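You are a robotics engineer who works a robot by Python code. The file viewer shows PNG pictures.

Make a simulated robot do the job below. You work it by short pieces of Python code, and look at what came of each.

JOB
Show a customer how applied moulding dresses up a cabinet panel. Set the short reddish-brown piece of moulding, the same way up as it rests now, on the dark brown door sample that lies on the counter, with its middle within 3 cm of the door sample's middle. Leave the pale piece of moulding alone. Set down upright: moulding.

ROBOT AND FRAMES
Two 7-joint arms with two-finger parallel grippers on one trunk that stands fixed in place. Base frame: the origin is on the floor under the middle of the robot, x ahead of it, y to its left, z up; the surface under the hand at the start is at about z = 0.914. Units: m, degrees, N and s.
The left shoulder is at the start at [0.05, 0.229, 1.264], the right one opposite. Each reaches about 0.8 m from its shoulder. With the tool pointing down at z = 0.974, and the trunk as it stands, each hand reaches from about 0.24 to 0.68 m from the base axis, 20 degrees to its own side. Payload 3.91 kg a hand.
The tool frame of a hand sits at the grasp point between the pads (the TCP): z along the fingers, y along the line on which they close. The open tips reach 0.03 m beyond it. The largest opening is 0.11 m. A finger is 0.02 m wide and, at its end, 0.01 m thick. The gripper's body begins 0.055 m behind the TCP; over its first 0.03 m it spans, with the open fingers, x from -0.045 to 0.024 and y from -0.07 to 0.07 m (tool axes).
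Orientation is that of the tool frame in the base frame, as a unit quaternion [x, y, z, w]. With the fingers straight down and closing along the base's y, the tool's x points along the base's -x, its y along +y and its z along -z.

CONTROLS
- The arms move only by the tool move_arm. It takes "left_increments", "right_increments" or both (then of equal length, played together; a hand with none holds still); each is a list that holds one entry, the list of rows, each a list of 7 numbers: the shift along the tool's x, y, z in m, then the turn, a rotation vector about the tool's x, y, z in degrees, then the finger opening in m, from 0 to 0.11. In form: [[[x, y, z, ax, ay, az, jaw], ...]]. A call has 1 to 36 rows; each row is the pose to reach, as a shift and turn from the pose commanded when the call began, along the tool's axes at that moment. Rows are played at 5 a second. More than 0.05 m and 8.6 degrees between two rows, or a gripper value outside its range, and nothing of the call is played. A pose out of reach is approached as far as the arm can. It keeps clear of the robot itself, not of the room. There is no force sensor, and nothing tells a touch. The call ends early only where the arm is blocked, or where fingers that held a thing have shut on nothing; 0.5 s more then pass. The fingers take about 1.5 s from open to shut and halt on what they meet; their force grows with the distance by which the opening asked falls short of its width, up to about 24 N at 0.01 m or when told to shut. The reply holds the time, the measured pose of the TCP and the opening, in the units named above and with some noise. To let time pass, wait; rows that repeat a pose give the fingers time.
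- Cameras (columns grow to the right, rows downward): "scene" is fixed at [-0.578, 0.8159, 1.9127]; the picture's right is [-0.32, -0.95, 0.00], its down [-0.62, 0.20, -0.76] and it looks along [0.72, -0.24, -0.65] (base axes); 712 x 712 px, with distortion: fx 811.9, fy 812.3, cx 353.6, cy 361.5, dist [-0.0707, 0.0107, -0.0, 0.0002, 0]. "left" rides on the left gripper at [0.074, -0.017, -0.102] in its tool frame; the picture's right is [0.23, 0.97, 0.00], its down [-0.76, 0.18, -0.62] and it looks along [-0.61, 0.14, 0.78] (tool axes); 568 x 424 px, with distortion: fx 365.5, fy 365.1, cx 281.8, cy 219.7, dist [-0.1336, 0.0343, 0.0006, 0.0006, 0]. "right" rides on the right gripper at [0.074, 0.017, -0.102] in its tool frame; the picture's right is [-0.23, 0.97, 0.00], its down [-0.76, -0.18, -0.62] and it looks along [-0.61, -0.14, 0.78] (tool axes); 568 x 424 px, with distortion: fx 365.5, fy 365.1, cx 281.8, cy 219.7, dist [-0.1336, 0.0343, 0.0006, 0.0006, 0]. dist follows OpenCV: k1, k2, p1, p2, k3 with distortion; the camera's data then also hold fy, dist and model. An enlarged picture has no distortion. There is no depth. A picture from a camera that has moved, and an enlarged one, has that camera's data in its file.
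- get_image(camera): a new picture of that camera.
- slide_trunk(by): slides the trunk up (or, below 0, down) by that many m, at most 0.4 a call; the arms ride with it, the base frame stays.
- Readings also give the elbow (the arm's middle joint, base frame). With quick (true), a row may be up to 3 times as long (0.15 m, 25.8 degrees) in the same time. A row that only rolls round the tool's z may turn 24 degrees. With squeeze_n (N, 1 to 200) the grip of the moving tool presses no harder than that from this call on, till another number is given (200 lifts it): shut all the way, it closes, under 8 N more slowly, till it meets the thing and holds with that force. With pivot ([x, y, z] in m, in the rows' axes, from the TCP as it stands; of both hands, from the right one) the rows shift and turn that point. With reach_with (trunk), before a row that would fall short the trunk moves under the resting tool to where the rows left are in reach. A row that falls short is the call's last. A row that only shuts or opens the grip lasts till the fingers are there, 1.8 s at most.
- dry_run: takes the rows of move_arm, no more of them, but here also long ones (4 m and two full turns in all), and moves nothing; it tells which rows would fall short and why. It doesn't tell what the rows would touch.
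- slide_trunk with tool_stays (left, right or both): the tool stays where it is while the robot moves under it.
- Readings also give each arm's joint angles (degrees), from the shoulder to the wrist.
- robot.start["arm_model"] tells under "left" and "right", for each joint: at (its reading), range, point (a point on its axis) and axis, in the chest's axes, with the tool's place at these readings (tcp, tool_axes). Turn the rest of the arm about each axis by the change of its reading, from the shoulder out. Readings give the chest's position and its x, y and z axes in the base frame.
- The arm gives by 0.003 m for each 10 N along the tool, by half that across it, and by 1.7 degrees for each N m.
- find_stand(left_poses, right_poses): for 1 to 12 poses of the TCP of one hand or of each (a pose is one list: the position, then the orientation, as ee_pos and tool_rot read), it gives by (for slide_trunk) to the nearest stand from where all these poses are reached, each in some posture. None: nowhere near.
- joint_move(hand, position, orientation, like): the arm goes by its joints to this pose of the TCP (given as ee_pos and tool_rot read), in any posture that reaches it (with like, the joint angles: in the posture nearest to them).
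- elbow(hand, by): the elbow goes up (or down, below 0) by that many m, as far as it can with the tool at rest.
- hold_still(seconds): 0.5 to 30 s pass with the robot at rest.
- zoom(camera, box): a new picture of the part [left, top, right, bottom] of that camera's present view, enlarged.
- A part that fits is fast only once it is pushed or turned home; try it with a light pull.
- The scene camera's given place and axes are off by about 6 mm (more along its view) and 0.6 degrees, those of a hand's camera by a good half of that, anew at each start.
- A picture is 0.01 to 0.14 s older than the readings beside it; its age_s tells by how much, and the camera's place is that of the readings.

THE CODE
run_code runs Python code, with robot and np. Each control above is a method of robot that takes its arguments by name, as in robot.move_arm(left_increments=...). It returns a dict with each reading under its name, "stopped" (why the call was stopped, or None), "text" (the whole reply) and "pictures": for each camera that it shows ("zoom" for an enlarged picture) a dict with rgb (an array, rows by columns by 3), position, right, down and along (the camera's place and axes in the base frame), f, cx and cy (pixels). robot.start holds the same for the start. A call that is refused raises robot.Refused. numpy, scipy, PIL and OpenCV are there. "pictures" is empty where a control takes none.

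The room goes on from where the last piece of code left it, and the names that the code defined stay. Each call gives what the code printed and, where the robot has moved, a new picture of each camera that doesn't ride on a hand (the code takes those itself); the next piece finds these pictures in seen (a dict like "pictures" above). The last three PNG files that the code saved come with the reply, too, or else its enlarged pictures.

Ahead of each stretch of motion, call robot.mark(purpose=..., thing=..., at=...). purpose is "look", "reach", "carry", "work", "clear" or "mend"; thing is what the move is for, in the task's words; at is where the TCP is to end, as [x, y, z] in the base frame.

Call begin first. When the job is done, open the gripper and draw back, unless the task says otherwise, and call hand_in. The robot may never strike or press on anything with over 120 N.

Request:
begin()

```text
The code runs in /workdir/runs/start0.
clock: 0.0
left_ee_pos: [0.2778, 0.3769, 1.2198]
left_tool_rot: [-0.001, 1.0, 0.0, 0.001]
left_width: 0.1101
left_joint angles: [29.9, 107.2, -6.8, 126.8, 116.7, -99.4, 33.6]
left_elbow: [0.0247, 0.5252, 1.3499]
right_ee_pos: [0.4159, 0.017, 1.1887]
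right_tool_rot: [0.0, 1.0, 0.0, 0.0]
right_width: 0.1101
right_joint angles: [99.4, 11.4, -80.5, 91.2, -80.4, 101.0, -98.5]
right_elbow: [0.3547, -0.2695, 1.3167]
trunk travel left (down, up): [-0.484, 0.019]
chest position: [0.0002, 0.0, 1.264]
chest axes: [[1.0, -0.0002, 0.0], [0.0002, 1.0, 0.0], [0.0, 0.0, 1.0]]
at 0 s; pictures: scene
```

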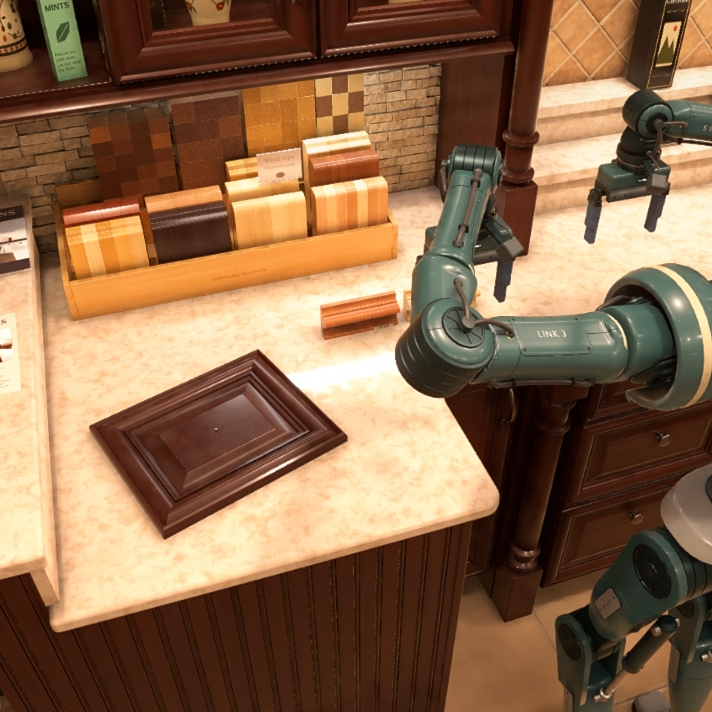

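```python
from PIL import Image
print(robot.start.keys())
print({k:v for k,v in robot.start['pictures']['scene'].items() if k!='rgb'})
L0=robot.get_image(camera='left'); R0=robot.get_image(camera='right')
Z0=robot.zoom(camera='scene',box=[300,250,440,390])
Image.fromarray(L0['pictures']['left']['rgb']).save('l0.png')
Image.fromarray(R0['pictures']['right']['rgb']).save('r0.png')
Image.fromarray(Z0['pictures']['zoom']['rgb']).save('z0.png')
print({k:v for k,v in L0['pictures']['left'].items() if k!='rgb'})
print({k:v for k,v in Z0['pictures']['zoom'].items() if k!='rgb'})
print(robot.start['arm_model']['left'])
```

```text
dict_keys(['stopped', 'text', 'clock', 'left_ee_pos', 'left_tool_rot', 'left_width', 'left_joint angles', 'left_elbow', 'right_ee_pos', 'right_tool_rot', 'right_width', 'right_joint angles', 'right_elbow', 'trunk travel left (down, up)', 'chest position', 'chest axes', 'pictures', 'arm_model'])
{'position': array([-0.578 ,  0.8159,  1.9127]), 'right': array([-0.3153, -0.949 ,  0.    ]), 'down': array([-0.6162,  0.2047, -0.7605]), 'along': array([ 0.7217, -0.2398, -0.6493]), 'f': 811.9, 'cx': 353.6, 'cy': 361.5, 'fy': 812.3, 'dist': array([-0.0707,  0.0107, -0.    ,  0.0002,  0.    ]), 'model': 'radial', 'age_s': 0.097}
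{'position': array([0.2058, 0.3589, 1.3213]), 'right': array([-2.267e-01,  9.739e-01, -6.000e-04]), 'down': array([0.7604, 0.1775, 0.6247]), 'along': array([ 0.6085,  0.1412, -0.7808]), 'f': 365.5, 'cx': 281.8, 'cy': 219.7, 'fy': 365.1, 'dist': array([-0.1336,  0.0343,  0.0006,  0.0006,  0.    ]), 'model': 'radial', 'age_s': 0.049}
{'position': array([-0.578 ,  0.8159,  1.9127]), 'right': array([-0.3153, -0.949 ,  0.    ]), 'down': array([-0.6162,  0.2047, -0.7605]), 'along': array([ 0.7217, -0.2398, -0.6493]), 'f': 4121.2, 'cx': 272.4, 'cy': 566.9, 'age_s': 0.097}
{'at': [29.89, 107.17, -6.77, 126.84, 116.67, -99.41, 33.62], 'range': [[-66.0, 170.0], [-23.0, 147.0], [-147.0, 147.0], [2.0, 144.0], [-164.0, 164.0], [-115.0, 115.0], [-172.0, 172.0]], 'point': [[0.05, 0.1646, 0.0], [0.05, 0.229, 0.0], [0.0363, 0.3179, 0.0238], [0.0227, 0.5259, 0.0873], [0.1103, 0.4893, 0.1119], [0.278, 0.3781, 0.1455], [0.2781, 0.3781, 0.0905]], 'axis': [[0.0, -1.0, 0.0], [0.8669, 0.0, 0.4984], [0.1471, -0.9555, -0.2559], [0.3707, 0.2931, -0.8813], [-0.8221, 0.5451, -0.1646], [-0.5526, -0.8335, -0.0003], [-0.001, 0.0003, 1.0]], 'slides': [False, False, False, False, False, False, False], 'tcp': [0.2782, 0.378, -0.0445], 'tool_axes': [[-1.0, -0.0013, -0.001], [-0.0013, 1.0, -0.0003], [0.001, -0.0003, -1.0]]}
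at 0 s; pictures: l0.png, r0.png, z0.png
```

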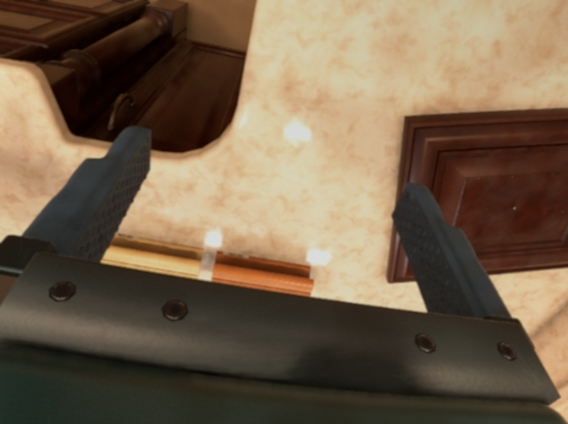

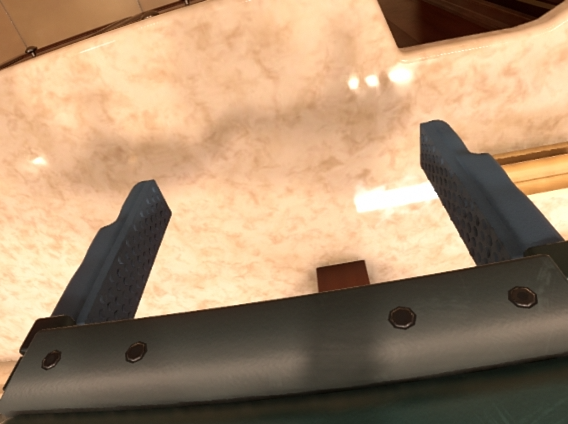

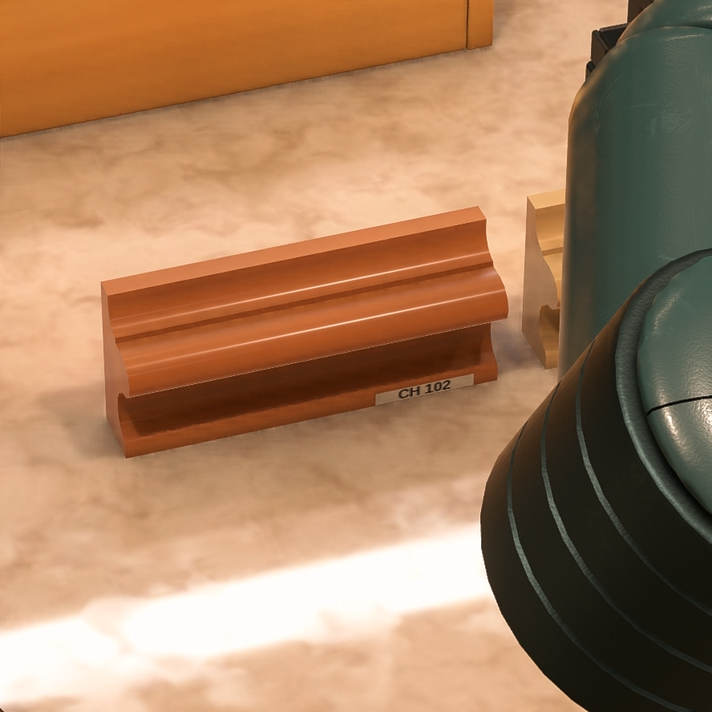

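```python
import cv2
from scipy.spatial.transform import Rotation as Rot
def ray(c,u,v):
    K=np.array([[c['f'],0,c['cx']],[0,c.get('fy',c['f']),c['cy']],[0,0,1.]])
    d=c.get('dist',np.zeros(5))
    p=cv2.undistortPoints(np.array([[[u,v]]],float),K,np.array(d,float))[0,0]
    r=p[0]*c['right']+p[1]*c['down']+c['along']
    return np.array(c['position']),r/np.linalg.norm(r)
def onz(c,u,v,z):
    o,r=ray(c,u,v); return o+r*(z-o[2])/r[2]
def proj(c,P):
    P=np.atleast_2d(P)-c['position']
    Q=np.stack([P@c['right'],P@c['down'],P@c['along']],1)
    K=np.array([[c['f'],0,c['cx']],[0,c.get('fy',c['f']),c['cy']],[0,0,1.]])
    d=np.array(c.get('dist',np.zeros(5)),float)
    return cv2.projectPoints(Q,np.zeros(3),np.zeros(3),K,d)[0][:,0]
def tri(*obs):
    A=np.zeros((3,3));b=np.zeros(3);rs=[]
    for c,u,v in obs:
        o,r=ray(c,u,v);M=np.eye(3)-np.outer(r,r);A+=M;b+=M@o;rs.append((o,M))
    p=np.linalg.solve(A,b)
    return p,[float(np.linalg.norm(M@(p-o))) for o,M in rs]
np.set_printoptions(precision=4,suppress=True)
z0=Z0['pictures']['zoom']
for n,(u,v) in dict(fl=(126,457),fr=(497,379),bl=(107,420),pale_bl=(523,333),pale_fl=(545,368)).items():
    print(n,onz(z0,u,v,0.914))
for h in (0.96,0.97,0.975,0.98):
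    print(h,onz(z0,101,282,h),onz(z0,107,295,h),onz(z0,479,206,h),onz(z0,486,219,h))
Z1=robot.zoom(camera='scene',box=[80,310,360,590]); z1=Z1['pictures']['zoom']
Z2=robot.zoom(camera='scene',box=[300,290,360,350]); z2=Z2['pictures']['zoom']
Z3=robot.zoom(camera='left',box=[368,100,568,300]); z3=Z3['pictures']['zoom']
Z4=robot.zoom(camera='left',box=[180,210,330,322]); z4=Z4['pictures']['zoom']
Image.fromarray(z1['rgb']).save('z1.png');Image.fromarray(z2['rgb']).save('z2.png');Image.fromarray(z3['rgb']).save('z3.png')
```

```text
fl [0.6117 0.48   0.914 ]
fr [0.6124 0.327  0.914 ]
bl [0.636  0.4804 0.914 ]
pale_bl [0.6371 0.3066 0.914 ]
pale_fl [0.6131 0.3065 0.914 ]
0.96 [0.6632 0.4735 0.96  ] [0.6544 0.4737 0.96  ] [0.6643 0.3167 0.96  ] [0.6552 0.3172 0.96  ]
0.97 [0.6501 0.4771 0.97  ] [0.6414 0.4773 0.97  ] [0.6513 0.322  0.97  ] [0.6423 0.3225 0.97  ]
0.975 [0.6436 0.4789 0.975 ] [0.635  0.4791 0.975 ] [0.6448 0.3246 0.975 ] [0.6358 0.3251 0.975 ]
0.98 [0.6371 0.4807 0.98  ] [0.6285 0.4809 0.98  ] [0.6383 0.3272 0.98  ] [0.6293 0.3277 0.98  ]
at 0 s; pictures: z1.png, z2.png, z3.png
```

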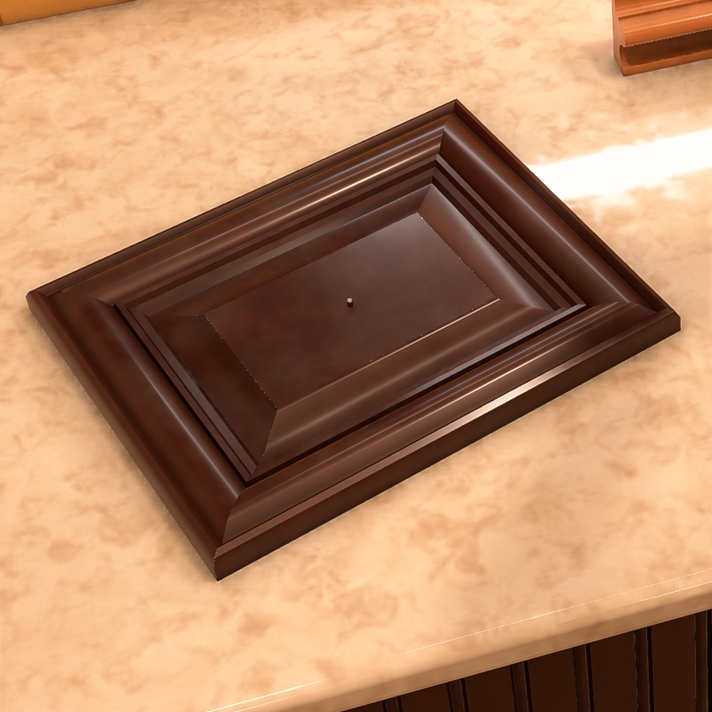

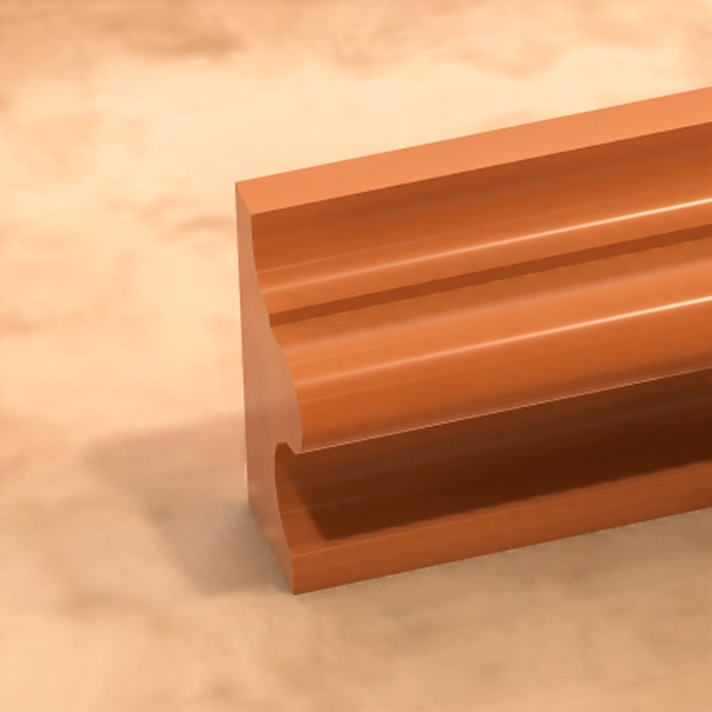

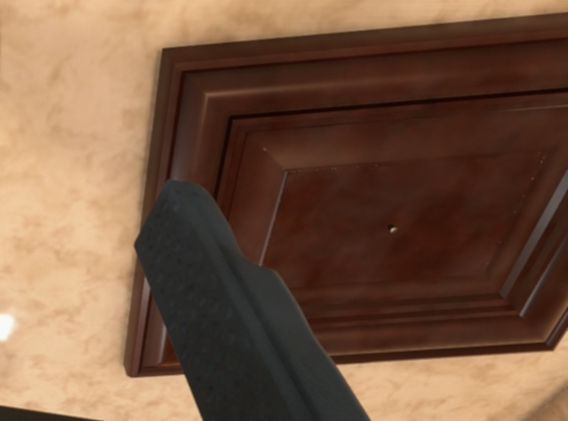

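```python
Z5=robot.zoom(camera='scene',box=[195,408,237,450]); z5=Z5['pictures']['zoom']
Z6=robot.zoom(camera='left',box=[495,193,535,223]); z6=Z6['pictures']['zoom']
Image.fromarray(z5['rgb']).save('z5.png');Image.fromarray(z6['rgb']).save('z6.png');Image.fromarray(z4['rgb']).save('z4.png')
print({k:v for k,v in z3.items() if k!='rgb'}, z3['rgb'].shape)
```

```text
{'position': array([0.2058, 0.3589, 1.3213]), 'right': array([-0.2267,  0.9739, -0.0006]), 'down': array([0.7604, 0.1775, 0.6247]), 'along': array([ 0.6085,  0.1412, -0.7808]), 'f': 702.2, 'cx': -79.3, 'cy': 253.1, 'age_s': 0.049} (421, 568, 3)
at 0 s; pictures: z5.png, z6.png, z4.png
```

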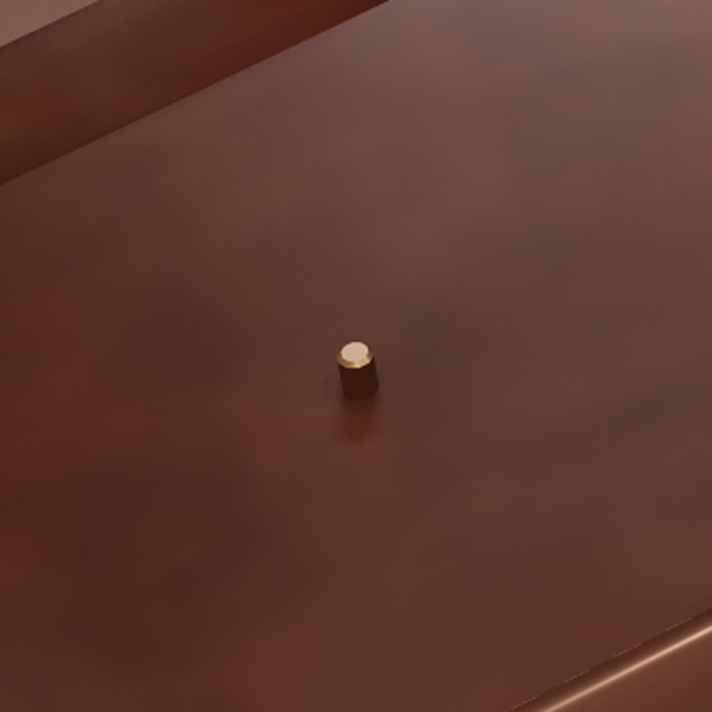

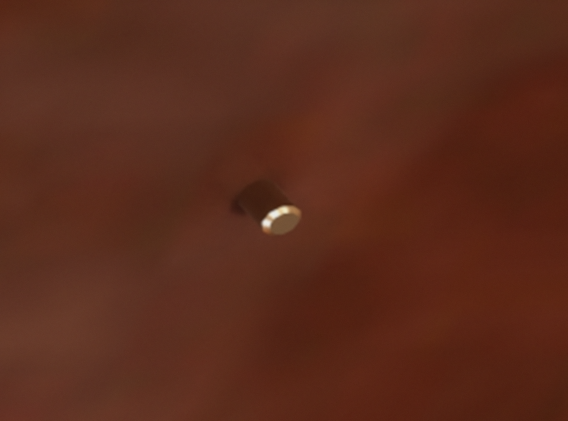

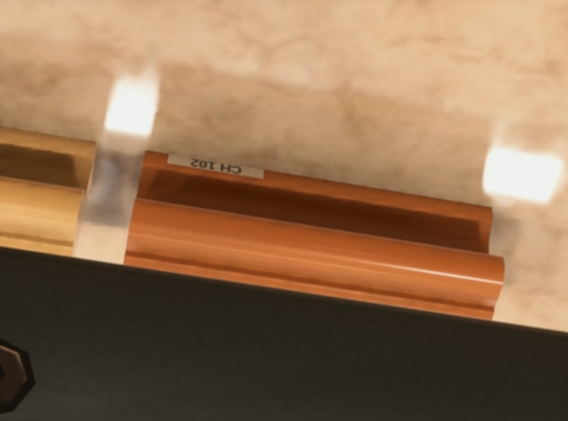

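```python
print('pin top',tri((z5,355,351),(z6,282,222)))
print('pin base',tri((z5,359,386),(z6,259,196)))
# panel corners
print('panel near-right',tri((z1,499,298),(z3,286,171)))
print('panel near-left',tri((z1,277,408),(z3,546,150)))
print('door near-right top',tri((z1,680,315),(z3,163,49)))
print('door far-right top',tri((z1,457,99),(z3,128,376)))
print('door far-left top',tri((z1,27,293),(z3,553,349)))
print('mould fl',tri((z0,126,457),(z4,492,207)))
print('mould fr',tri((z0,497,379),(z4,146,151)))
print('mould fl (left cam)',onz(z4,492,207,.914),onz(z4,146,151,.914))
for z in (0.93,0.935):
    print(z)
    P=[onz(z1,*p,z) for p in [(499,298),(277,408),(205,316),(420,212)]]
    print(np.array(P),np.mean(P,0))
    P=[onz(z1,*p,z) for p in [(680,315),(216,560),(27,293),(457,99)]]
    print(np.array(P),np.mean(P,0))
    print('pin',onz(z5,359,386,z),onz(z6,259,196,z))
print(onz(z1,680,330,.914),onz(z1,218,580,.914))
```

```text
pin top (array([0.4089, 0.7324, 0.9428]), [0.0006881996263067929, 0.0006881996263068189])
pin base (array([0.4089, 0.7326, 0.9376]), [0.0009174841013295723, 0.0009174841013295784])
panel near-right (array([0.3831, 0.6371, 0.9401]), [0.0020213820655664958, 0.0020213820655667764])
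panel near-left (array([0.3362, 0.7943, 0.9338]), [0.0005859117557955585, 0.0005859117557955086])
door near-right top (array([0.3275, 0.5267, 0.9405]), [0.0007567042408932624, 0.000756704240893296])
door far-right top (array([0.5841, 0.6163, 0.9465]), [0.0013325047193962066, 0.0013325047193963376])
door far-left top (array([0.4881, 0.9369, 0.9361]), [0.0009218482716319129, 0.0009218482716319401])
mould fl (array([0.5781, 0.4894, 0.9417]), [0.00038055715596104547, 0.000380557155961146])
mould fr (array([0.5576, 0.3502, 0.9613]), [0.001084914052611622, 0.0010849140526116299])
mould fl (left cam) [0.6047 0.4987 0.914 ] [0.6055 0.3494 0.914 ]
0.93
[[0.3904 0.6347 0.93  ]
 [0.339  0.794  0.93  ]
 [0.4361 0.8262 0.93  ]
 [0.4915 0.6668 0.93  ]] [0.4142 0.7304 0.93  ]
[[0.3365 0.5232 0.93  ]
 [0.2304 0.8486 0.93  ]
 [0.4962 0.9379 0.93  ]
 [0.6061 0.6129 0.93  ]] [0.4173 0.7307 0.93  ]
pin [0.4154 0.7318 0.93  ] [0.4139 0.7409 0.93  ]
0.935
[[0.3855 0.6356 0.935 ]
 [0.3343 0.7941 0.935 ]
 [0.431  0.8261 0.935 ]
 [0.486  0.6676 0.935 ]] [0.4092 0.7309 0.935 ]
[[0.3318 0.5247 0.935 ]
 [0.2262 0.8484 0.935 ]
 [0.4907 0.9373 0.935 ]
 [0.6001 0.6139 0.935 ]] [0.4122 0.7311 0.935 ]
pin [0.4103 0.7322 0.935 ] [0.4113 0.7361 0.935 ]
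[0.3379 0.5228 0.914 ] [0.2282 0.8501 0.914 ]
at 0 s; pictures: none, as the robot has not moved
```

```python
def onplane(c,u,v,p0,n):
    o,r=ray(c,u,v); n=np.array(n,float); return o+r*((np.array(p0)-o)@n)/(r@n)
# profile from long edges: use the end plane
p0=onz(z2,294,595,.914);print(p0, onz(z2,248,503,.914))
for p in [(236,182),(251,214),(256,272),(268,310),(270,326),(285,355),(297,390),(302,425),(298,453),(286,442),(276,447),(276,490),(293,556),(294,595),(248,503)]:
    print(p,onplane(z2,*p,p0,[-0.005,1,0])-p0)
sc=robot.start['pictures']['scene']
print('box front',onz(sc,397,259,.914),onz(sc,73,320,.914))
print('counter edge',onz(sc,497,505,.914),onz(sc,55,625,.914),onz(sc,447,400,.914))
def Rdown(yaw,lean=0):
    return Rot.from_euler('z',yaw,degrees=True)*Rot.from_quat([0,1,0,0])*Rot.from_euler('y',lean,degrees=True)
for yaw in (90,-90):
    poses=[[0.62,0.42,0.962,*Rdown(yaw).as_quat()],[0.62,0.42,1.05,*Rdown(yaw).as_quat()],[0.39,0.73,1.04,*Rdown(yaw+18).as_quat()],[0.39,0.73,0.98,*Rdown(yaw+18).as_quat()]]
    print(yaw,robot.find_stand(left_poses=[list(map(float,p)) for p in poses])['text'])
cur=robot.start
def rel(p0,R0,p,R,jaw):
    return [*map(float,R0.inv().apply(np.array(p)-np.array(p0))),*map(float,(R0.inv()*R).as_rotvec(degrees=True)),float(jaw)]
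pc=np.array(cur['left_ee_pos']);Rc=Rot.from_quat(cur['left_tool_rot'])
for yaw in (90,-90):
    rows=[rel(pc,Rc,[0.62,0.42,1.05],Rdown(yaw),.07),rel(pc,Rc,[0.62,0.42,.962],Rdown(yaw),.07),rel(pc,Rc,[0.62,0.42,1.03],Rdown(yaw),.07),rel(pc,Rc,[0.39,0.73,1.03],Rdown(yaw+18),.07),rel(pc,Rc,[0.39,0.73,.98],Rdown(yaw+18),.07)]
    print(yaw,robot.dry_run(left_increments=[rows])['text'])
```

```text
[0.6108 0.4803 0.914 ] [0.6366 0.4805 0.914 ]
(236, 182) [0.0269 0.0001 0.0657]
(251, 214) [0.0186 0.0001 0.0651]
(256, 272) [0.0167 0.0001 0.0547]
(268, 310) [0.0103 0.0001 0.0516]
(270, 326) [0.0094 0.     0.049 ]
(285, 355) [0.0011 0.     0.0491]
(297, 390) [-0.0053 -0.      0.0466]
(302, 425) [-0.0076 -0.      0.0412]
(298, 453) [-0.0048 -0.      0.0333]
(286, 442) [0.002  0.     0.0305]
(276, 447) [0.0081 0.     0.025 ]
(276, 490) [0.0089 0.     0.0154]
(293, 556) [-0.0001 -0.      0.0083]
(294, 595) [-0.  0.  0.]
(248, 503) [ 0.0261  0.0001 -0.0003]
box front [0.835  0.2446 0.914 ] [0.8353 0.9478 0.914 ]
counter edge [0.1306 0.3424 0.914 ] [0.1279 1.0188 0.914 ] [0.3781 0.3214 0.914 ]
90 by: None
-90 by: None
90 left hand would fall short: row 5 (row 5: the arm is stretched; short by 0.017 m and 0.0 degrees; the last pose is in reach with the trunk moved by -0.05 m; with reach_with the robot looks for a place from which the rows are in reach)
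-90 left hand would fall short: row 5 (row 5: the arm is stretched; short by 0.017 m and 0.0 degrees; the last pose is in reach with the trunk moved by -0.05 m; with reach_with the robot looks for a place from which the rows are in reach)
at 0 s; pictures: scene
```

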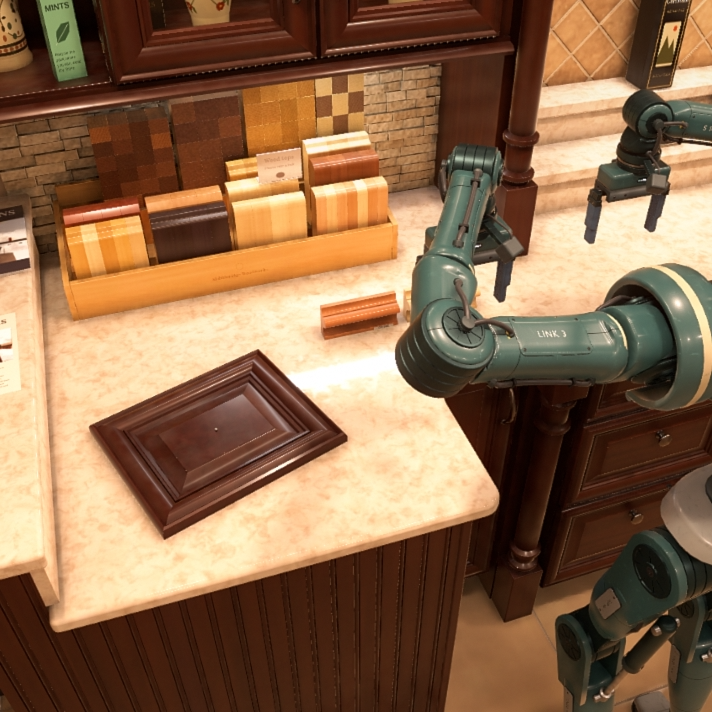

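```python
for lean in (15,20,25):
    Rg=Rdown(90,-lean);Rp=Rdown(108,-lean)
    print(lean,Rg.as_matrix()[:,2])
    poses=[[0.62,0.42,0.958,*Rg.as_quat()],[0.62,0.42,1.03,*Rg.as_quat()],[0.39,0.73,1.04,*Rp.as_quat()],[0.39,0.73,0.976,*Rp.as_quat()]]
    print(robot.find_stand(left_poses=[list(map(float,p)) for p in poses])['text'])
    rows=[rel(pc,Rc,[0.62,0.39,1.05],Rg,.07),rel(pc,Rc,[0.62,0.42,.958],Rg,.07),rel(pc,Rc,[0.62,0.42,1.03],Rg,.07),rel(pc,Rc,[0.39,0.73,1.03],Rp,.07),rel(pc,Rc,[0.39,0.73,.976],Rp,.07)]
    print(robot.dry_run(left_increments=[rows[:2]])['text'])
    print(robot.dry_run(left_increments=[rows])['text'])
r0=R0['pictures']['right']; l0=L0['pictures']['left']
Z7=robot.zoom(camera='scene',box=[460,160,680,380]); z7=Z7['pictures']['zoom']
im=z7['rgb'].copy()
for h in ('left','right'):
    p=np.array(cur[h+'_ee_pos']);R=Rot.from_quat(cur[h+'_tool_rot'])
    for s in (1,-1):
        for x in (-.01,.01):
            for y in (.055,.065):
                q=proj(z7,p+R.apply([x,s*y,.03]))[0]; cv2.circle(im,(int(round(q[0])),int(round(q[1]))),2,(255,0,0),-1)
Image.fromarray(im).save('z7.png')
```

```text
15 [ 0.      0.2588 -0.9659]
by: None
every row is in reach
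every row is in reach
20 [ 0.      0.342  -0.9397]
by: None
every row is in reach
every row is in reach
25 [ 0.      0.4226 -0.9063]
by: None
every row is in reach
every row is in reach
at 0 s; pictures: scene, z7.png
```

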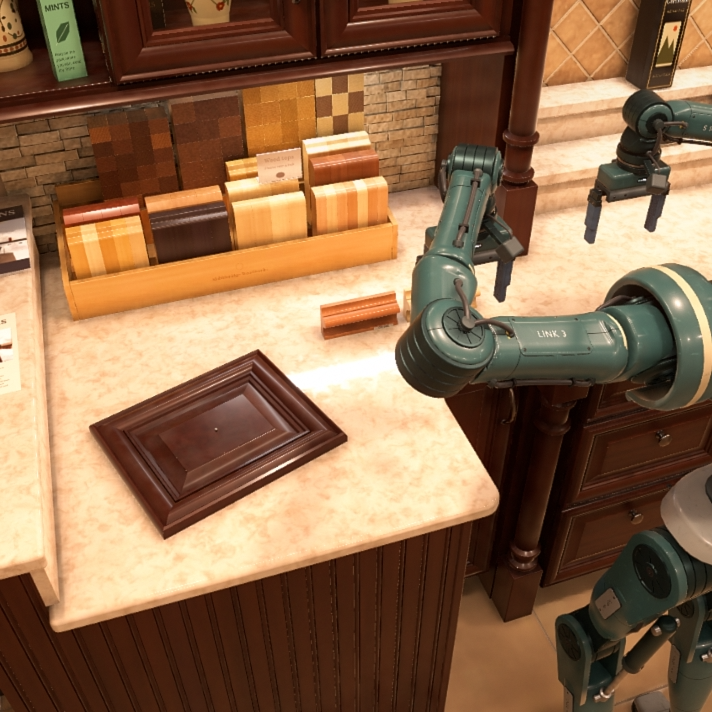

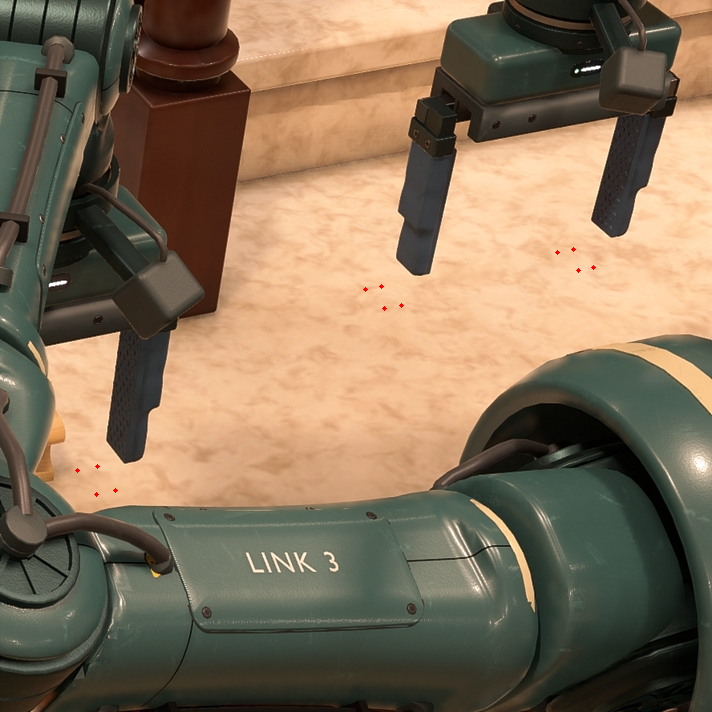

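```python
from scipy.spatial.transform import Slerp
cmd_p=np.array(cur['left_ee_pos']); cmd_R=Rot.from_quat(cur['left_tool_rot']); cmd_j=0.11
def ease(n):
    t=np.arange(1,n+1)/n; return 0.5-0.5*np.cos(np.pi*t)
def play(poses,dry=False,**kw):
    global cmd_p,cmd_R,cmd_j
    rows=[rel(cmd_p,cmd_R,p,R,j) for p,R,j in poses]
    if dry: return robot.dry_run(left_increments=[rows])
    r=robot.move_arm(left_increments=[rows],**kw)
    cmd_p,cmd_R,cmd_j=np.array(poses[-1][0]),poses[-1][1],poses[-1][2]
    print('stopped',r['stopped'],'| pos',r['left_ee_pos'],'err',np.array(r['left_ee_pos'])-cmd_p,'rot err',(Rot.from_quat(r['left_tool_rot'])*cmd_R.inv()).as_rotvec(degrees=True),'w',r['left_width'],r['left_joint angles'],r['chest position'])
    return r
def line(p,R,j,n):
    sl=Slerp([0,1],Rot.concatenate([cmd_R,R]))
    return [(cmd_p+(np.array(p)-cmd_p)*s,sl(min(s,1)),cmd_j+(j-cmd_j)*s) for s in ease(n)]
def bez(ctrl,R,j,n):
    from math import comb
    C=np.array([cmd_p,*ctrl]);k=len(C)-1
    sl=Slerp([0,1],Rot.concatenate([cmd_R,R]))
    return [(sum(comb(k,i)*s**i*(1-s)**(k-i)*C[i] for i in range(k+1)),sl(min(s,1)),cmd_j+(j-cmd_j)*s) for s in ease(n)]
Rg=Rdown(90,-20)
hover=np.array([0.612,0.392,1.045])
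path=bez([[0.53,0.38,1.17],hover],Rg,0.075,18)
print(play(path,dry=True)['text'])
robot.mark(purpose='reach',thing='reddish-brown piece of moulding',at=[0.612,0.423,0.958])
r=play(path)
L1=robot.get_image(camera='left'); l1=L1['pictures']['left']
Image.fromarray(l1['rgb']).resize((1136,848),Image.LANCZOS).save('l1.png')
Z8=robot.zoom(camera='scene',box=[280,210,440,370]); z8=Z8['pictures']['zoom'];Image.fromarray(z8['rgb']).save('z8.png')
```

```text
left hand would fall short: row 14, 15, 16, 17, 18 (row 14: joint 1, 2 at its end (1 is at the shoulder); short by 0.007 m and 2.0 degrees; another posture of the arm reaches the last pose; with reach_with the robot looks for a place from which the rows are in reach)
stopped None | pos [0.5863, 0.3908, 1.0759] err [-0.0257 -0.0012  0.0309] rot err [ -2.4052   1.9304 -12.3501] w 0.0777 [-66.4, 146.5, 39.2, 64.1, 107.9, -71.7, 98.3] [0.0004, 0.0001, 1.2643]
at 4 s; pictures: scene, l1.png, z8.png
```

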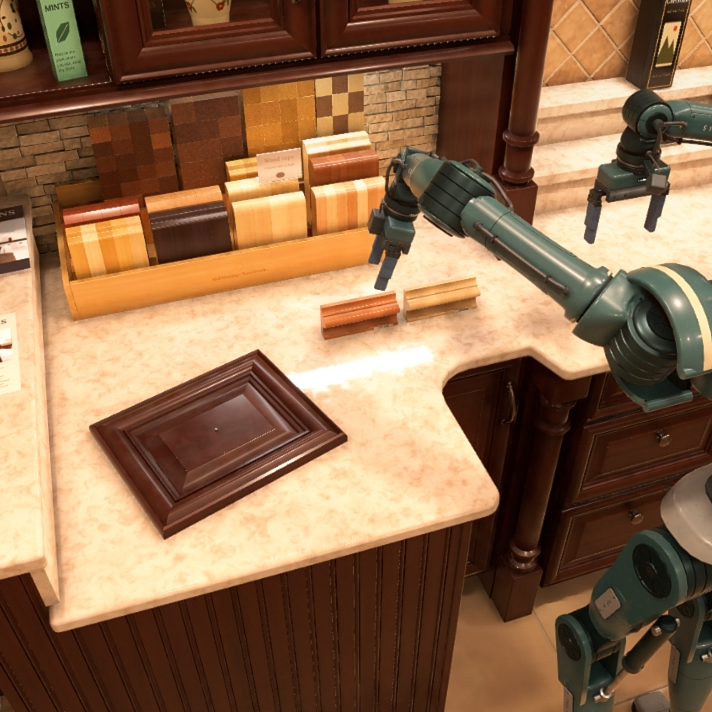

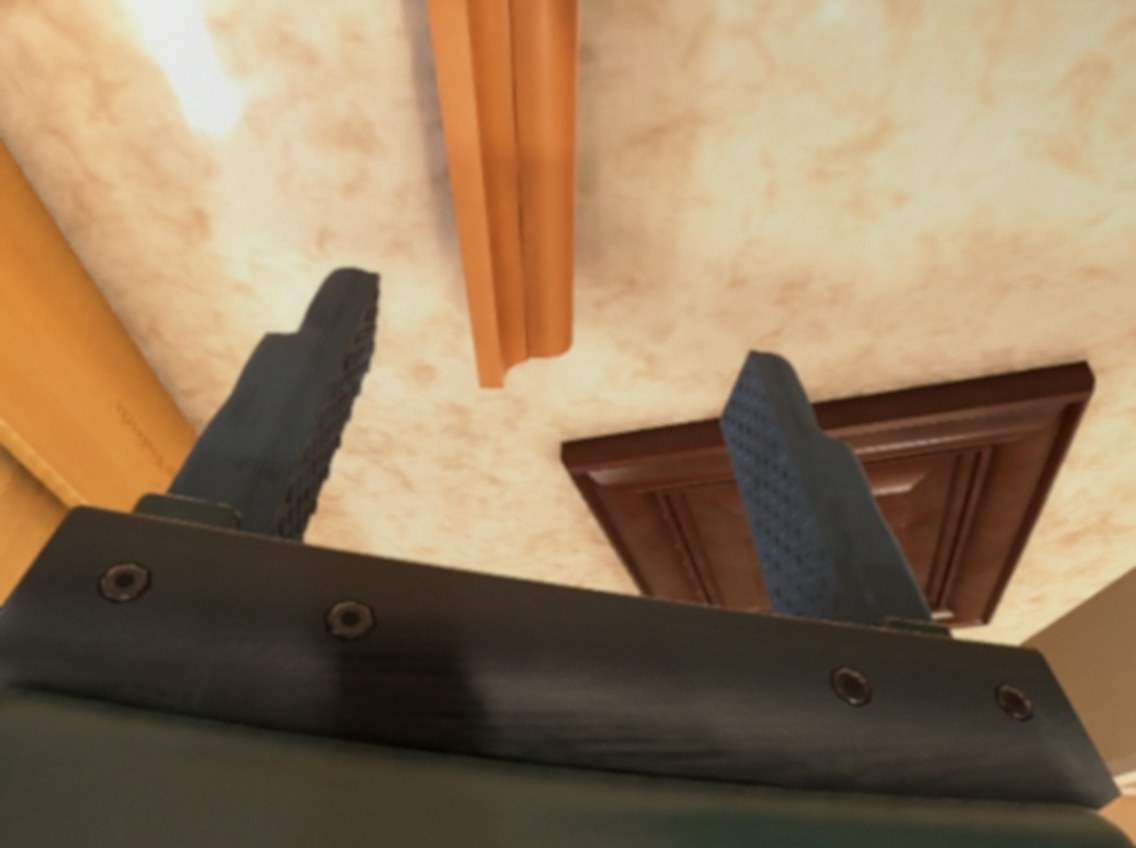

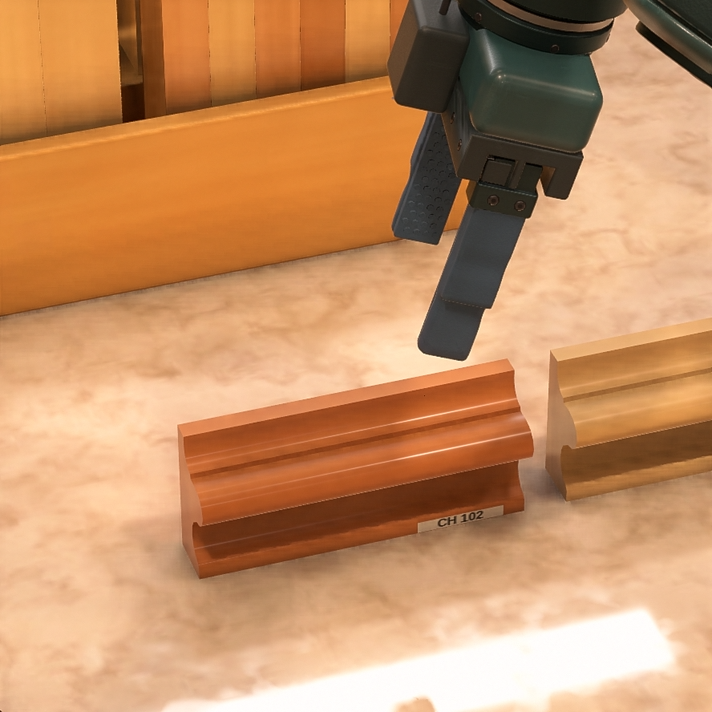

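```python
print(r['text'])
am=robot.start['arm_model']['left']
AX=np.array(am['axis']);AX/=np.linalg.norm(AX,axis=1)[:,None];PT=np.array(am['point']);Q0=np.array(am['at']);RG=np.array(am['range'])
T0=np.array(am['tcp']);TR=Rot.from_matrix(np.array(am['tool_axes']).T)
def fk(q,chest=1.264,all=False):
    R=Rot.identity();t=np.zeros(3);pts=[]
    for i in range(7):
        pts.append(R.apply(PT[i])+t+[0,0,chest])
        Ri=Rot.from_rotvec(AX[i]*(q[i]-Q0[i]),degrees=True)
        t=t+R.apply(PT[i]-Ri.apply(PT[i]));R=R*Ri
    p=R.apply(T0)+t+[0,0,chest]
    return (p,R*TR,np.array(pts)) if all else (p,R*TR)
qn=np.array(r['left_joint angles'])
print(fk(qn,all=True)[0],fk(qn,all=True)[2])
from scipy.optimize import least_squares
def ik(p,R,q0,w=1e-5,chest=1.264):
    def f(q):
        a,b=fk(q,chest); return np.r_[a-p,0.2*(b*R.inv()).as_rotvec(),w*(q-q0)]
    s=least_squares(f,np.clip(q0,RG[:,0]+1,RG[:,1]-1),bounds=(RG[:,0],RG[:,1]))
    return s.x,np.linalg.norm(s.fun[:6])
for seed in ([100,30,-120,50,100,-70,98],[90,30,-90,50,80,-70,98],[80,30,-60,50,60,-70,98],[70,20,-20,50,20,-90,98],[90,30,-90,50,-90,70,-80]):
    q,e=ik(np.array([0.605,0.385,1.075]),Rg,np.array(seed,float));print(q.round(1),e)
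    for s in np.linspace(0,1,7)[1:-1]:
        a,b,pts=fk(qn+(q-qn)*s,all=True);print('   ',a,b.as_matrix()[:,2],pts[3])
```

```text
clock: 3.5
left_ee_pos: [0.5863, 0.3908, 1.0759]
left_tool_rot: [-0.618, 0.772, 0.106, 0.109]
left_width: 0.0777
left_joint angles: [-66.4, 146.5, 39.2, 64.1, 107.9, -71.7, 98.3]
left_elbow: [0.2982, 0.39, 1.358]
left hand out of reach, approached as far as the arm can: row 14 (row 14: joint 1, 2 at its end (1 is at the shoulder); short by 0.006 m and 2.0 degrees)
right_ee_pos: [0.4161, 0.0172, 1.1886]
right_tool_rot: [0.0, 1.0, 0.0, 0.0]
right_width: 0.1101
right_joint angles: [99.4, 11.4, -80.5, 91.2, -80.4, 101.0, -98.5]
right_elbow: [0.3547, -0.2695, 1.3167]
left joints allow a turn about the tool's z of: [270.0, -70.0]
trunk travel left (down, up): [-0.484, 0.019]
chest position: [0.0004, 0.0001, 1.2643]
chest axes: [[1.0, 0.0, -0.0002], [0.0, 1.0, -0.0001], [0.0002, 0.0001, 1.0]]
[0.585  0.3909 1.0757] [[0.05   0.1646 1.264 ]
 [0.05   0.229  1.264 ]
 [0.1211 0.2804 1.2951]
 [0.2995 0.3896 1.3562]
 [0.3942 0.3818 1.3318]
 [0.5779 0.3342 1.2569]
 [0.5799 0.3507 1.2045]]
[ 104.2   31.6 -125.8   53.7   97.7  -81.4  108.7] 7.694458167056528e-07
    [0.4647 0.6456 1.1832] [-0.0026  0.4175 -0.9087] [0.1831 0.473  1.4028]
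    [0.3047 0.747  1.1133] [-0.0842  0.2311 -0.9693] [0.0841 0.5252 1.3511]
    [0.2746 0.693  0.9578] [-0.1095 -0.0794 -0.9908] [0.0699 0.5387 1.2508]
    [0.3705 0.5578 0.8743] [-0.1685 -0.2418 -0.9556] [0.146  0.5136 1.1845]
    [0.499  0.4374 0.9169] [-0.1929 -0.0839 -0.9776] [0.2545 0.4564 1.2092]
[ 92.8  35.5 -98.6  53.7  76.9 -92.  108.2] 8.82482526581967e-07
    [0.478  0.6342 1.1912] [ 0.0048  0.446  -0.895 ] [0.1899 0.4699 1.4016]
    [0.3235 0.7474 1.1474] [-0.0979  0.3173 -0.9433] [0.0927 0.522  1.3579]
    [0.2764 0.7236 1.0086] [-0.1438  0.0534 -0.9882] [0.068  0.5392 1.2635]
    [0.3581 0.6122 0.9139] [-0.1823 -0.1113 -0.9769] [0.1287 0.5198 1.1883]
    [0.4916 0.4833 0.9369] [-0.1832 -0.0091 -0.983 ] [0.2333 0.4683 1.1888]
[  80.5   34.5  -71.1   53.7   56.2 -101.5  104. ] 9.50700423702927e-07
    [0.4879 0.6258 1.1941] [ 0.012   0.4649 -0.8853] [0.1947 0.4695 1.3973]
    [0.3389 0.7459 1.1674] [-0.1056  0.3809 -0.9186] [0.0998 0.5215 1.356 ]
    [0.2799 0.7418 1.0425] [-0.1733  0.1576 -0.9722] [0.0694 0.5391 1.2637]
    [0.3479 0.6482 0.9418] [-0.2053 -0.0014 -0.9787] [0.1202 0.5201 1.1813]
    [0.4831 0.5165 0.949 ] [-0.1863  0.0601 -0.9806] [0.2214 0.4677 1.1632]
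[  65.8   23.7  -29.2   53.7   17.6 -112.    89.6] 7.594974851451589e-07
    [0.4969 0.6247 1.1989] [ 0.0371  0.4946 -0.8683] [0.1954 0.4742 1.3874]
    [0.3498 0.755  1.1844] [-0.0937  0.4699 -0.8777] [0.1014 0.5261 1.3388]
    [0.2792 0.7678 1.0668] [-0.1906  0.2964 -0.9358] [0.0698 0.538  1.2392]
    [0.336  0.6864 0.9577] [-0.2237  0.1444 -0.9639] [0.1183 0.5082 1.1462]
    [0.4749 0.5487 0.9512] [-0.1848  0.1553 -0.9704] [0.2205 0.4407 1.1135]
[  94.7   35.2 -102.8   53.6  -99.9   90.4  -71.5] 9.182947503087673e-07
    [0.5671 0.687  1.2639] [ 0.4827  0.7123 -0.5095] [0.1889 0.4702 1.402 ]
    [0.4629 0.8285 1.2856] [ 0.6525  0.7318 -0.197 ] [0.0914 0.5224 1.3574]
    [0.4706 0.7851 1.1392] [ 0.8867  0.3783 -0.2659] [0.068  0.5391 1.2623]
    [0.5495 0.5761 0.9988] [ 0.8191 -0.2832 -0.499 ] [0.1308 0.5193 1.1883]
    [0.5756 0.3914 0.9604] [ 0.2511 -0.4712 -0.8456] [0.236  0.4673 1.1922]
at 4 s; pictures: none, as the robot has not moved
```

```python
import time
cmd_p=np.array(r['left_ee_pos']);cmd_R=Rot.from_quat(r['left_tool_rot']);cmd_j=0.0777
hover=np.array([0.608,0.392,1.045])
t0=time.time();res=[]
for x in (0.42,0.36,0.30,0.25):
    for y in (0.39,0.47,0.55):
        for z in (1.07,1.14,1.21):
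            if time.time()-t0>50: break
            poses=[(np.array([x,y,z]),Rg,cmd_j),(np.array([x+0.06,y,1.045]),Rg,cmd_j),(hover,Rg,cmd_j)]
            t=play(poses,dry=True)['text']; res.append((x,y,z,t)); print(x,y,z,t[:110])
print(time.time()-t0)
```

```text
0.42 0.39 1.07 left hand would fall short: row 3 (row 3: joint 1, 2 at its end (1 is at the shoulder); short by 0.044 m and 0
0.42 0.39 1.14 left hand would fall short: row 3 (row 3: joint 1, 2 at its end (1 is at the shoulder); short by 0.044 m and 0
0.42 0.39 1.21 left hand would fall short: row 3 (row 3: joint 1, 2 at its end (1 is at the shoulder); short by 0.044 m and 0
0.42 0.47 1.07 left hand would fall short: row 3 (row 3: joint 1, 2 at its end (1 is at the shoulder); short by 0.047 m and 0
0.42 0.47 1.14 left hand would fall short: row 3 (row 3: joint 1, 2 at its end (1 is at the shoulder); short by 0.046 m and 0
0.42 0.47 1.21 left hand would fall short: row 3 (row 3: joint 1, 2 at its end (1 is at the shoulder); short by 0.047 m and 0
0.42 0.55 1.07 left hand would fall short: row 3 (row 3: joint 1, 2 at its end (1 is at the shoulder); short by 0.058 m and 0
0.42 0.55 1.14 left hand would fall short: row 3 (row 3: joint 1, 2 at its end (1 is at the shoulder); short by 0.058 m and 0
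0.42 0.55 1.21 left hand would fall short: row 3 (row 3: joint 1, 2 at its end (1 is at the shoulder); short by 0.057 m and 0
0.36 0.39 1.07 left hand would fall short: row 3 (row 3: joint 1, 2 at its end (1 is at the shoulder); short by 0.045 m and 0
0.36 0.39 1.14 left hand would fall short: row 3 (row 3: joint 1, 2 at its end (1 is at the shoulder); short by 0.045 m and 0
0.36 0.39 1.21 left hand would fall short: row 3 (row 3: joint 1, 2 at its end (1 is at the shoulder); short by 0.043 m and 0
0.36 0.47 1.07 left hand would fall short: row 3 (row 3: joint 1, 2 at its end (1 is at the shoulder); short by 0.044 m and 0
0.36 0.47 1.14 left hand would fall short: row 3 (row 3: joint 1, 2 at its end (1 is at the shoulder); short by 0.044 m and 0
0.36 0.47 1.21 left hand would fall short: row 3 (row 3: joint 1, 2 at its end (1 is at the shoulder); short by 0.043 m and 0
0.36 0.55 1.07 left hand would fall short: row 3 (row 3: joint 1, 2 at its end (1 is at the shoulder); short by 0.05 m and 0.
0.36 0.55 1.14 left hand would fall short: row 3 (row 3: joint 1, 2 at its end (1 is at the shoulder); short by 0.05 m and 0.
0.36 0.55 1.21 left hand would fall short: row 3 (row 3: joint 1, 2 at its end (1 is at the shoulder); short by 0.05 m and 0.
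0.3 0.39 1.07 left hand would fall short: row 3 (row 3: joint 1, 2 at its end (1 is at the shoulder); short by 0.044 m and 0
0.3 0.39 1.14 left hand would fall short: row 3 (row 3: joint 1, 2 at its end (1 is at the shoulder); short by 0.043 m and 0
0.3 0.39 1.21 left hand would fall short: row 3 (row 3: joint 1, 2 at its end (1 is at the shoulder); short by 0.046 m and 0
0.3 0.47 1.07 every row is in reach
0.3 0.47 1.14 left hand would fall short: row 3 (row 3: joint 1, 2 at its end (1 is at the shoulder); short by 0.044 m and 0
0.3 0.47 1.21 every row is in reach
0.3 0.55 1.07 every row is in reach
0.3 0.55 1.14 left hand would fall short: row 3 (row 3: joint 1, 2 at its end (1 is at the shoulder); short by 0.047 m and 0
0.3 0.55 1.21 every row is in reach
0.25 0.39 1.07 left hand would fall short: row 1 (row 1: joint 4 at its end (1 is at the shoulder); short by 0.005 m and 0.0 
0.25 0.39 1.14 left hand would fall short: row 1, 3 (row 1: joint 6 at its end (1 is at the shoulder); short by 0.021 m and 1
0.25 0.39 1.21 left hand would fall short: row 3 (row 3: joint 1, 2 at its end (1 is at the shoulder); short by 0.046 m and 0
0.25 0.47 1.07 every row is in reach
0.25 0.47 1.14 left hand would fall short: row 3 (row 3: joint 1, 2 at its end (1 is at the shoulder); short by 0.044 m and 0
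0.25 0.47 1.21 every row is in reach
0.25 0.55 1.07 left hand would fall short: row 3 (row 3: joint 1, 2 at its end (1 is at the shoulder); short by 0.047 m and 0
0.25 0.55 1.14 left hand would fall short: row 3 (row 3: joint 1, 2 at its end (1 is at the shoulder); short by 0.046 m and 0
0.25 0.55 1.21 left hand would fall short: row 1, 3 (row 1: joint 6 at its end (1 is at the shoulder); short by 0.093 m and 3
6.210369825363159
at 4 s; pictures: scene
```

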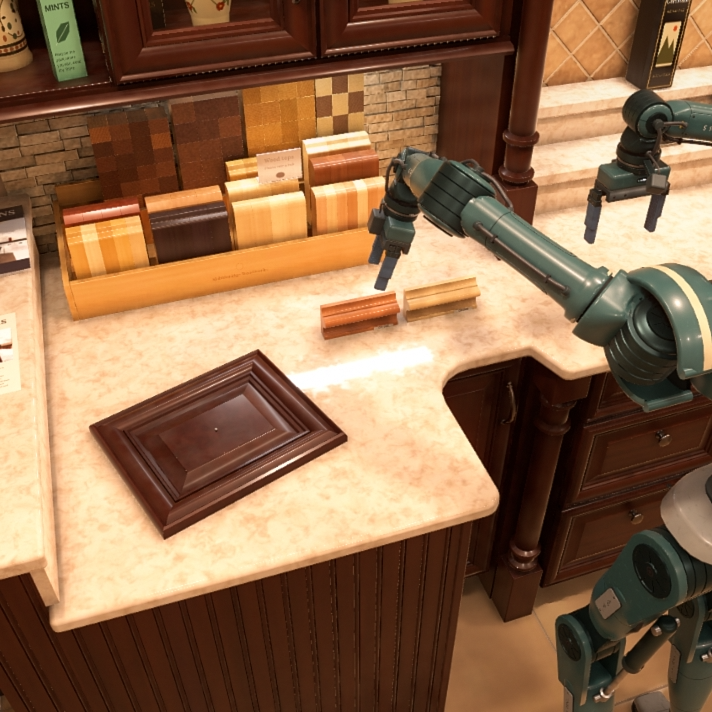

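```python
def seg(p0,R0,p1,R1,j,n):
    sl=Slerp([0,1],Rot.concatenate([R0,R1]));p0=np.array(p0);p1=np.array(p1)
    return [(p0+(p1-p0)*s,sl(min(s,1)),j) for s in ease(n)]
for z in (1.03,1.05,1.07):
    print('z',z)
    for x in (0.34,0.32,0.30,0.28,0.26):
        out=[]
        for y in (0.44,0.47,0.50,0.53,0.56):
            V=[x,y,z]
            poses=seg(cmd_p,cmd_R,V,Rg,cmd_j,14)+seg(V,Rg,hover,Rg,cmd_j,14)
            t=play(poses,dry=True)['text']; out.append('ok' if t.startswith('every') else '--')
        print(x,out)
for h in (0.975,0.979):
  print(h)
  for p in [(480,387),(503,387),(426,0),(467,0)]:
    print(p,onz(l1,p[0]/2-.25,p[1]/2-.25,h))
print('bulge',onz(l1,286,172,.954),onz(l1,289,0,.954))
print('door bottom corners',onz(l1,281,221,.914),onz(l1,543,180.5,.914))
print('pin top',tri((z6,282,222),(z5,355,351)))
print('door near-right top',tri((l1,547,190),(z3,163,49)),'far right',tri((l1,280.5,230),(z3,128,376)))
```

```text
z 1.03
0.34 ['--', '--', '--', 'ok', 'ok']
0.32 ['--', '--', '--', 'ok', '--']
0.3 ['--', '--', '--', 'ok', 'ok']
0.28 ['--', '--', 'ok', 'ok', 'ok']
0.26 ['--', '--', 'ok', 'ok', 'ok']
z 1.05
0.34 ['--', '--', '--', '--', 'ok']
0.32 ['--', 'ok', '--', '--', 'ok']
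0.3 ['--', '--', 'ok', 'ok', '--']
0.28 ['--', 'ok', 'ok', 'ok', 'ok']
0.26 ['ok', '--', 'ok', '--', 'ok']
z 1.07
0.34 ['--', '--', '--', 'ok', '--']
0.32 ['--', '--', 'ok', '--', 'ok']
0.3 ['--', '--', 'ok', 'ok', '--']
0.28 ['--', '--', '--', '--', '--']
0.26 ['ok', '--', '--', '--', '--']
0.975
(480, 387) [0.6229 0.5098 0.975 ]
(503, 387) [0.6139 0.5094 0.975 ]
(426, 0) [0.6233 0.3632 0.975 ]
(467, 0) [0.6137 0.3632 0.975 ]
0.979
(480, 387) [0.622  0.5047 0.979 ]
(503, 387) [0.6132 0.5042 0.979 ]
(426, 0) [0.6225 0.3614 0.979 ]
(467, 0) [0.613  0.3614 0.979 ]
bulge [0.5877 0.507  0.954 ] [0.5881 0.3721 0.954 ]
door bottom corners [0.5929 0.6371 0.914 ] [0.3301 0.5469 0.914 ]
pin top (array([0.4089, 0.7324, 0.9428]), [0.0006881996263068189, 0.0006881996263067929])
door near-right top (array([0.3344, 0.5372, 0.929 ]), [0.004808166091282069, 0.004808166091281957]) far right (array([0.5927, 0.6225, 0.9359]), [0.0002189334284689026, 0.00021893342846891328])
at 4 s; pictures: scene
```

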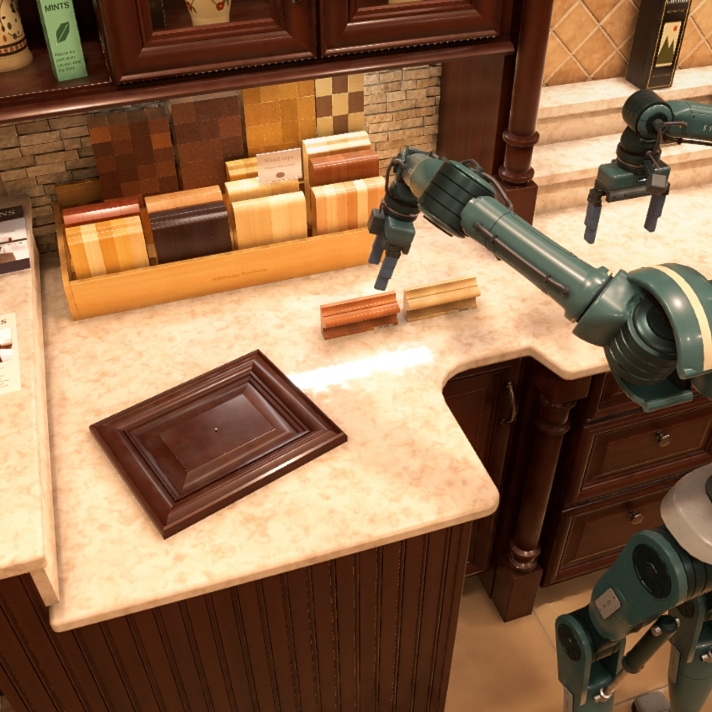

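```python
hover=np.array([0.606,0.398,1.04])
for z in (1.0,1.01,1.02):
    print('z',z)
    for x in (0.35,0.33,0.31,0.29,0.27):
        out=[]
        for y in (0.50,0.52,0.54,0.56,0.58):
            V=[x,y,z]
            poses=seg(cmd_p,cmd_R,V,Rg,cmd_j,14)+seg(V,Rg,hover,Rg,cmd_j,14)
            t=play(poses,dry=True)['text']; out.append('ok' if t.startswith('every') else '--')
        print(x,out)
```

```text
z 1.0
0.35 ['--', '--', '--', 'ok', '--']
0.33 ['--', 'ok', 'ok', '--', 'ok']
0.31 ['ok', 'ok', '--', 'ok', '--']
0.29 ['--', 'ok', 'ok', 'ok', 'ok']
0.27 ['--', 'ok', 'ok', 'ok', 'ok']
z 1.01
0.35 ['--', '--', '--', '--', 'ok']
0.33 ['--', '--', 'ok', 'ok', '--']
0.31 ['--', '--', 'ok', 'ok', 'ok']
0.29 ['--', '--', '--', 'ok', 'ok']
0.27 ['ok', 'ok', 'ok', 'ok', 'ok']
z 1.02
0.35 ['--', '--', '--', 'ok', 'ok']
0.33 ['ok', '--', 'ok', 'ok', 'ok']
0.31 ['--', 'ok', 'ok', '--', 'ok']
0.29 ['ok', 'ok', 'ok', 'ok', 'ok']
0.27 ['ok', '--', 'ok', '--', 'ok']
at 4 s; pictures: scene
```

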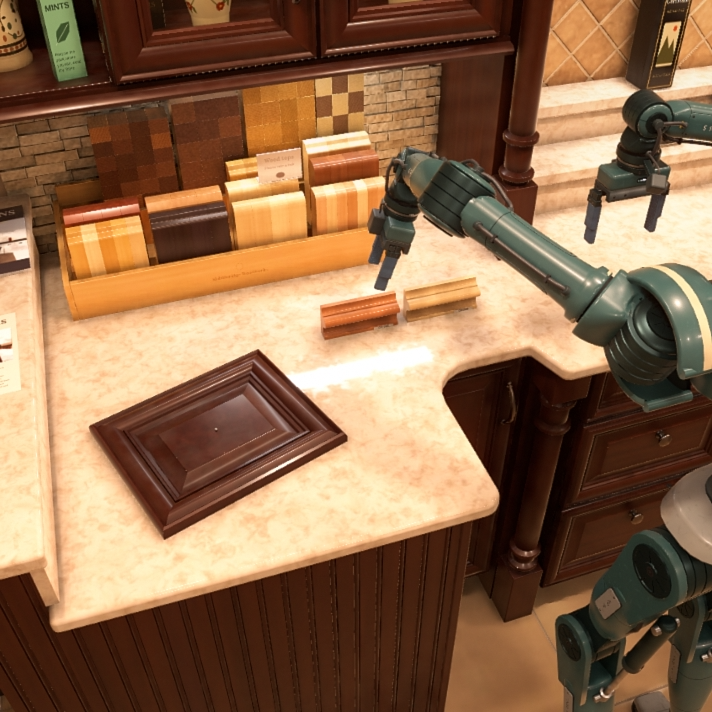

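```python
V=[0.29,0.56,1.02]
path=seg(cmd_p,cmd_R,V,Rg,cmd_j,14)
t=play(path+seg(V,Rg,hover,Rg,cmd_j,14),dry=True)['text'];print(t)
assert t.startswith('every')
robot.mark(purpose='mend',thing='free the shoulder from its joint ends to reach the reddish-brown moulding',at=V)
r=play(path);print(r['left_elbow'])
L2=robot.get_image(camera='left'); l2=L2['pictures']['left']
Image.fromarray(l2['rgb']).resize((1136,848),Image.LANCZOS).save('l2.png')
print(play(seg(V,Rg,hover,Rg,cmd_j,14),dry=True)['text'])
```

```text
every row is in reach
stopped None | pos [0.2899, 0.5573, 1.0229] err [-0.0001 -0.0027  0.0029] rot err [ 0.3633 -0.1314 -0.1877] w 0.0777 [9.2, 113.6, -41.1, 115.1, 78.0, -59.5, 113.8] [0.0002, 0.0001, 1.2641]
[0.0477, 0.5186, 1.379]
every row is in reach
at 7 s; pictures: scene, l2.png
```

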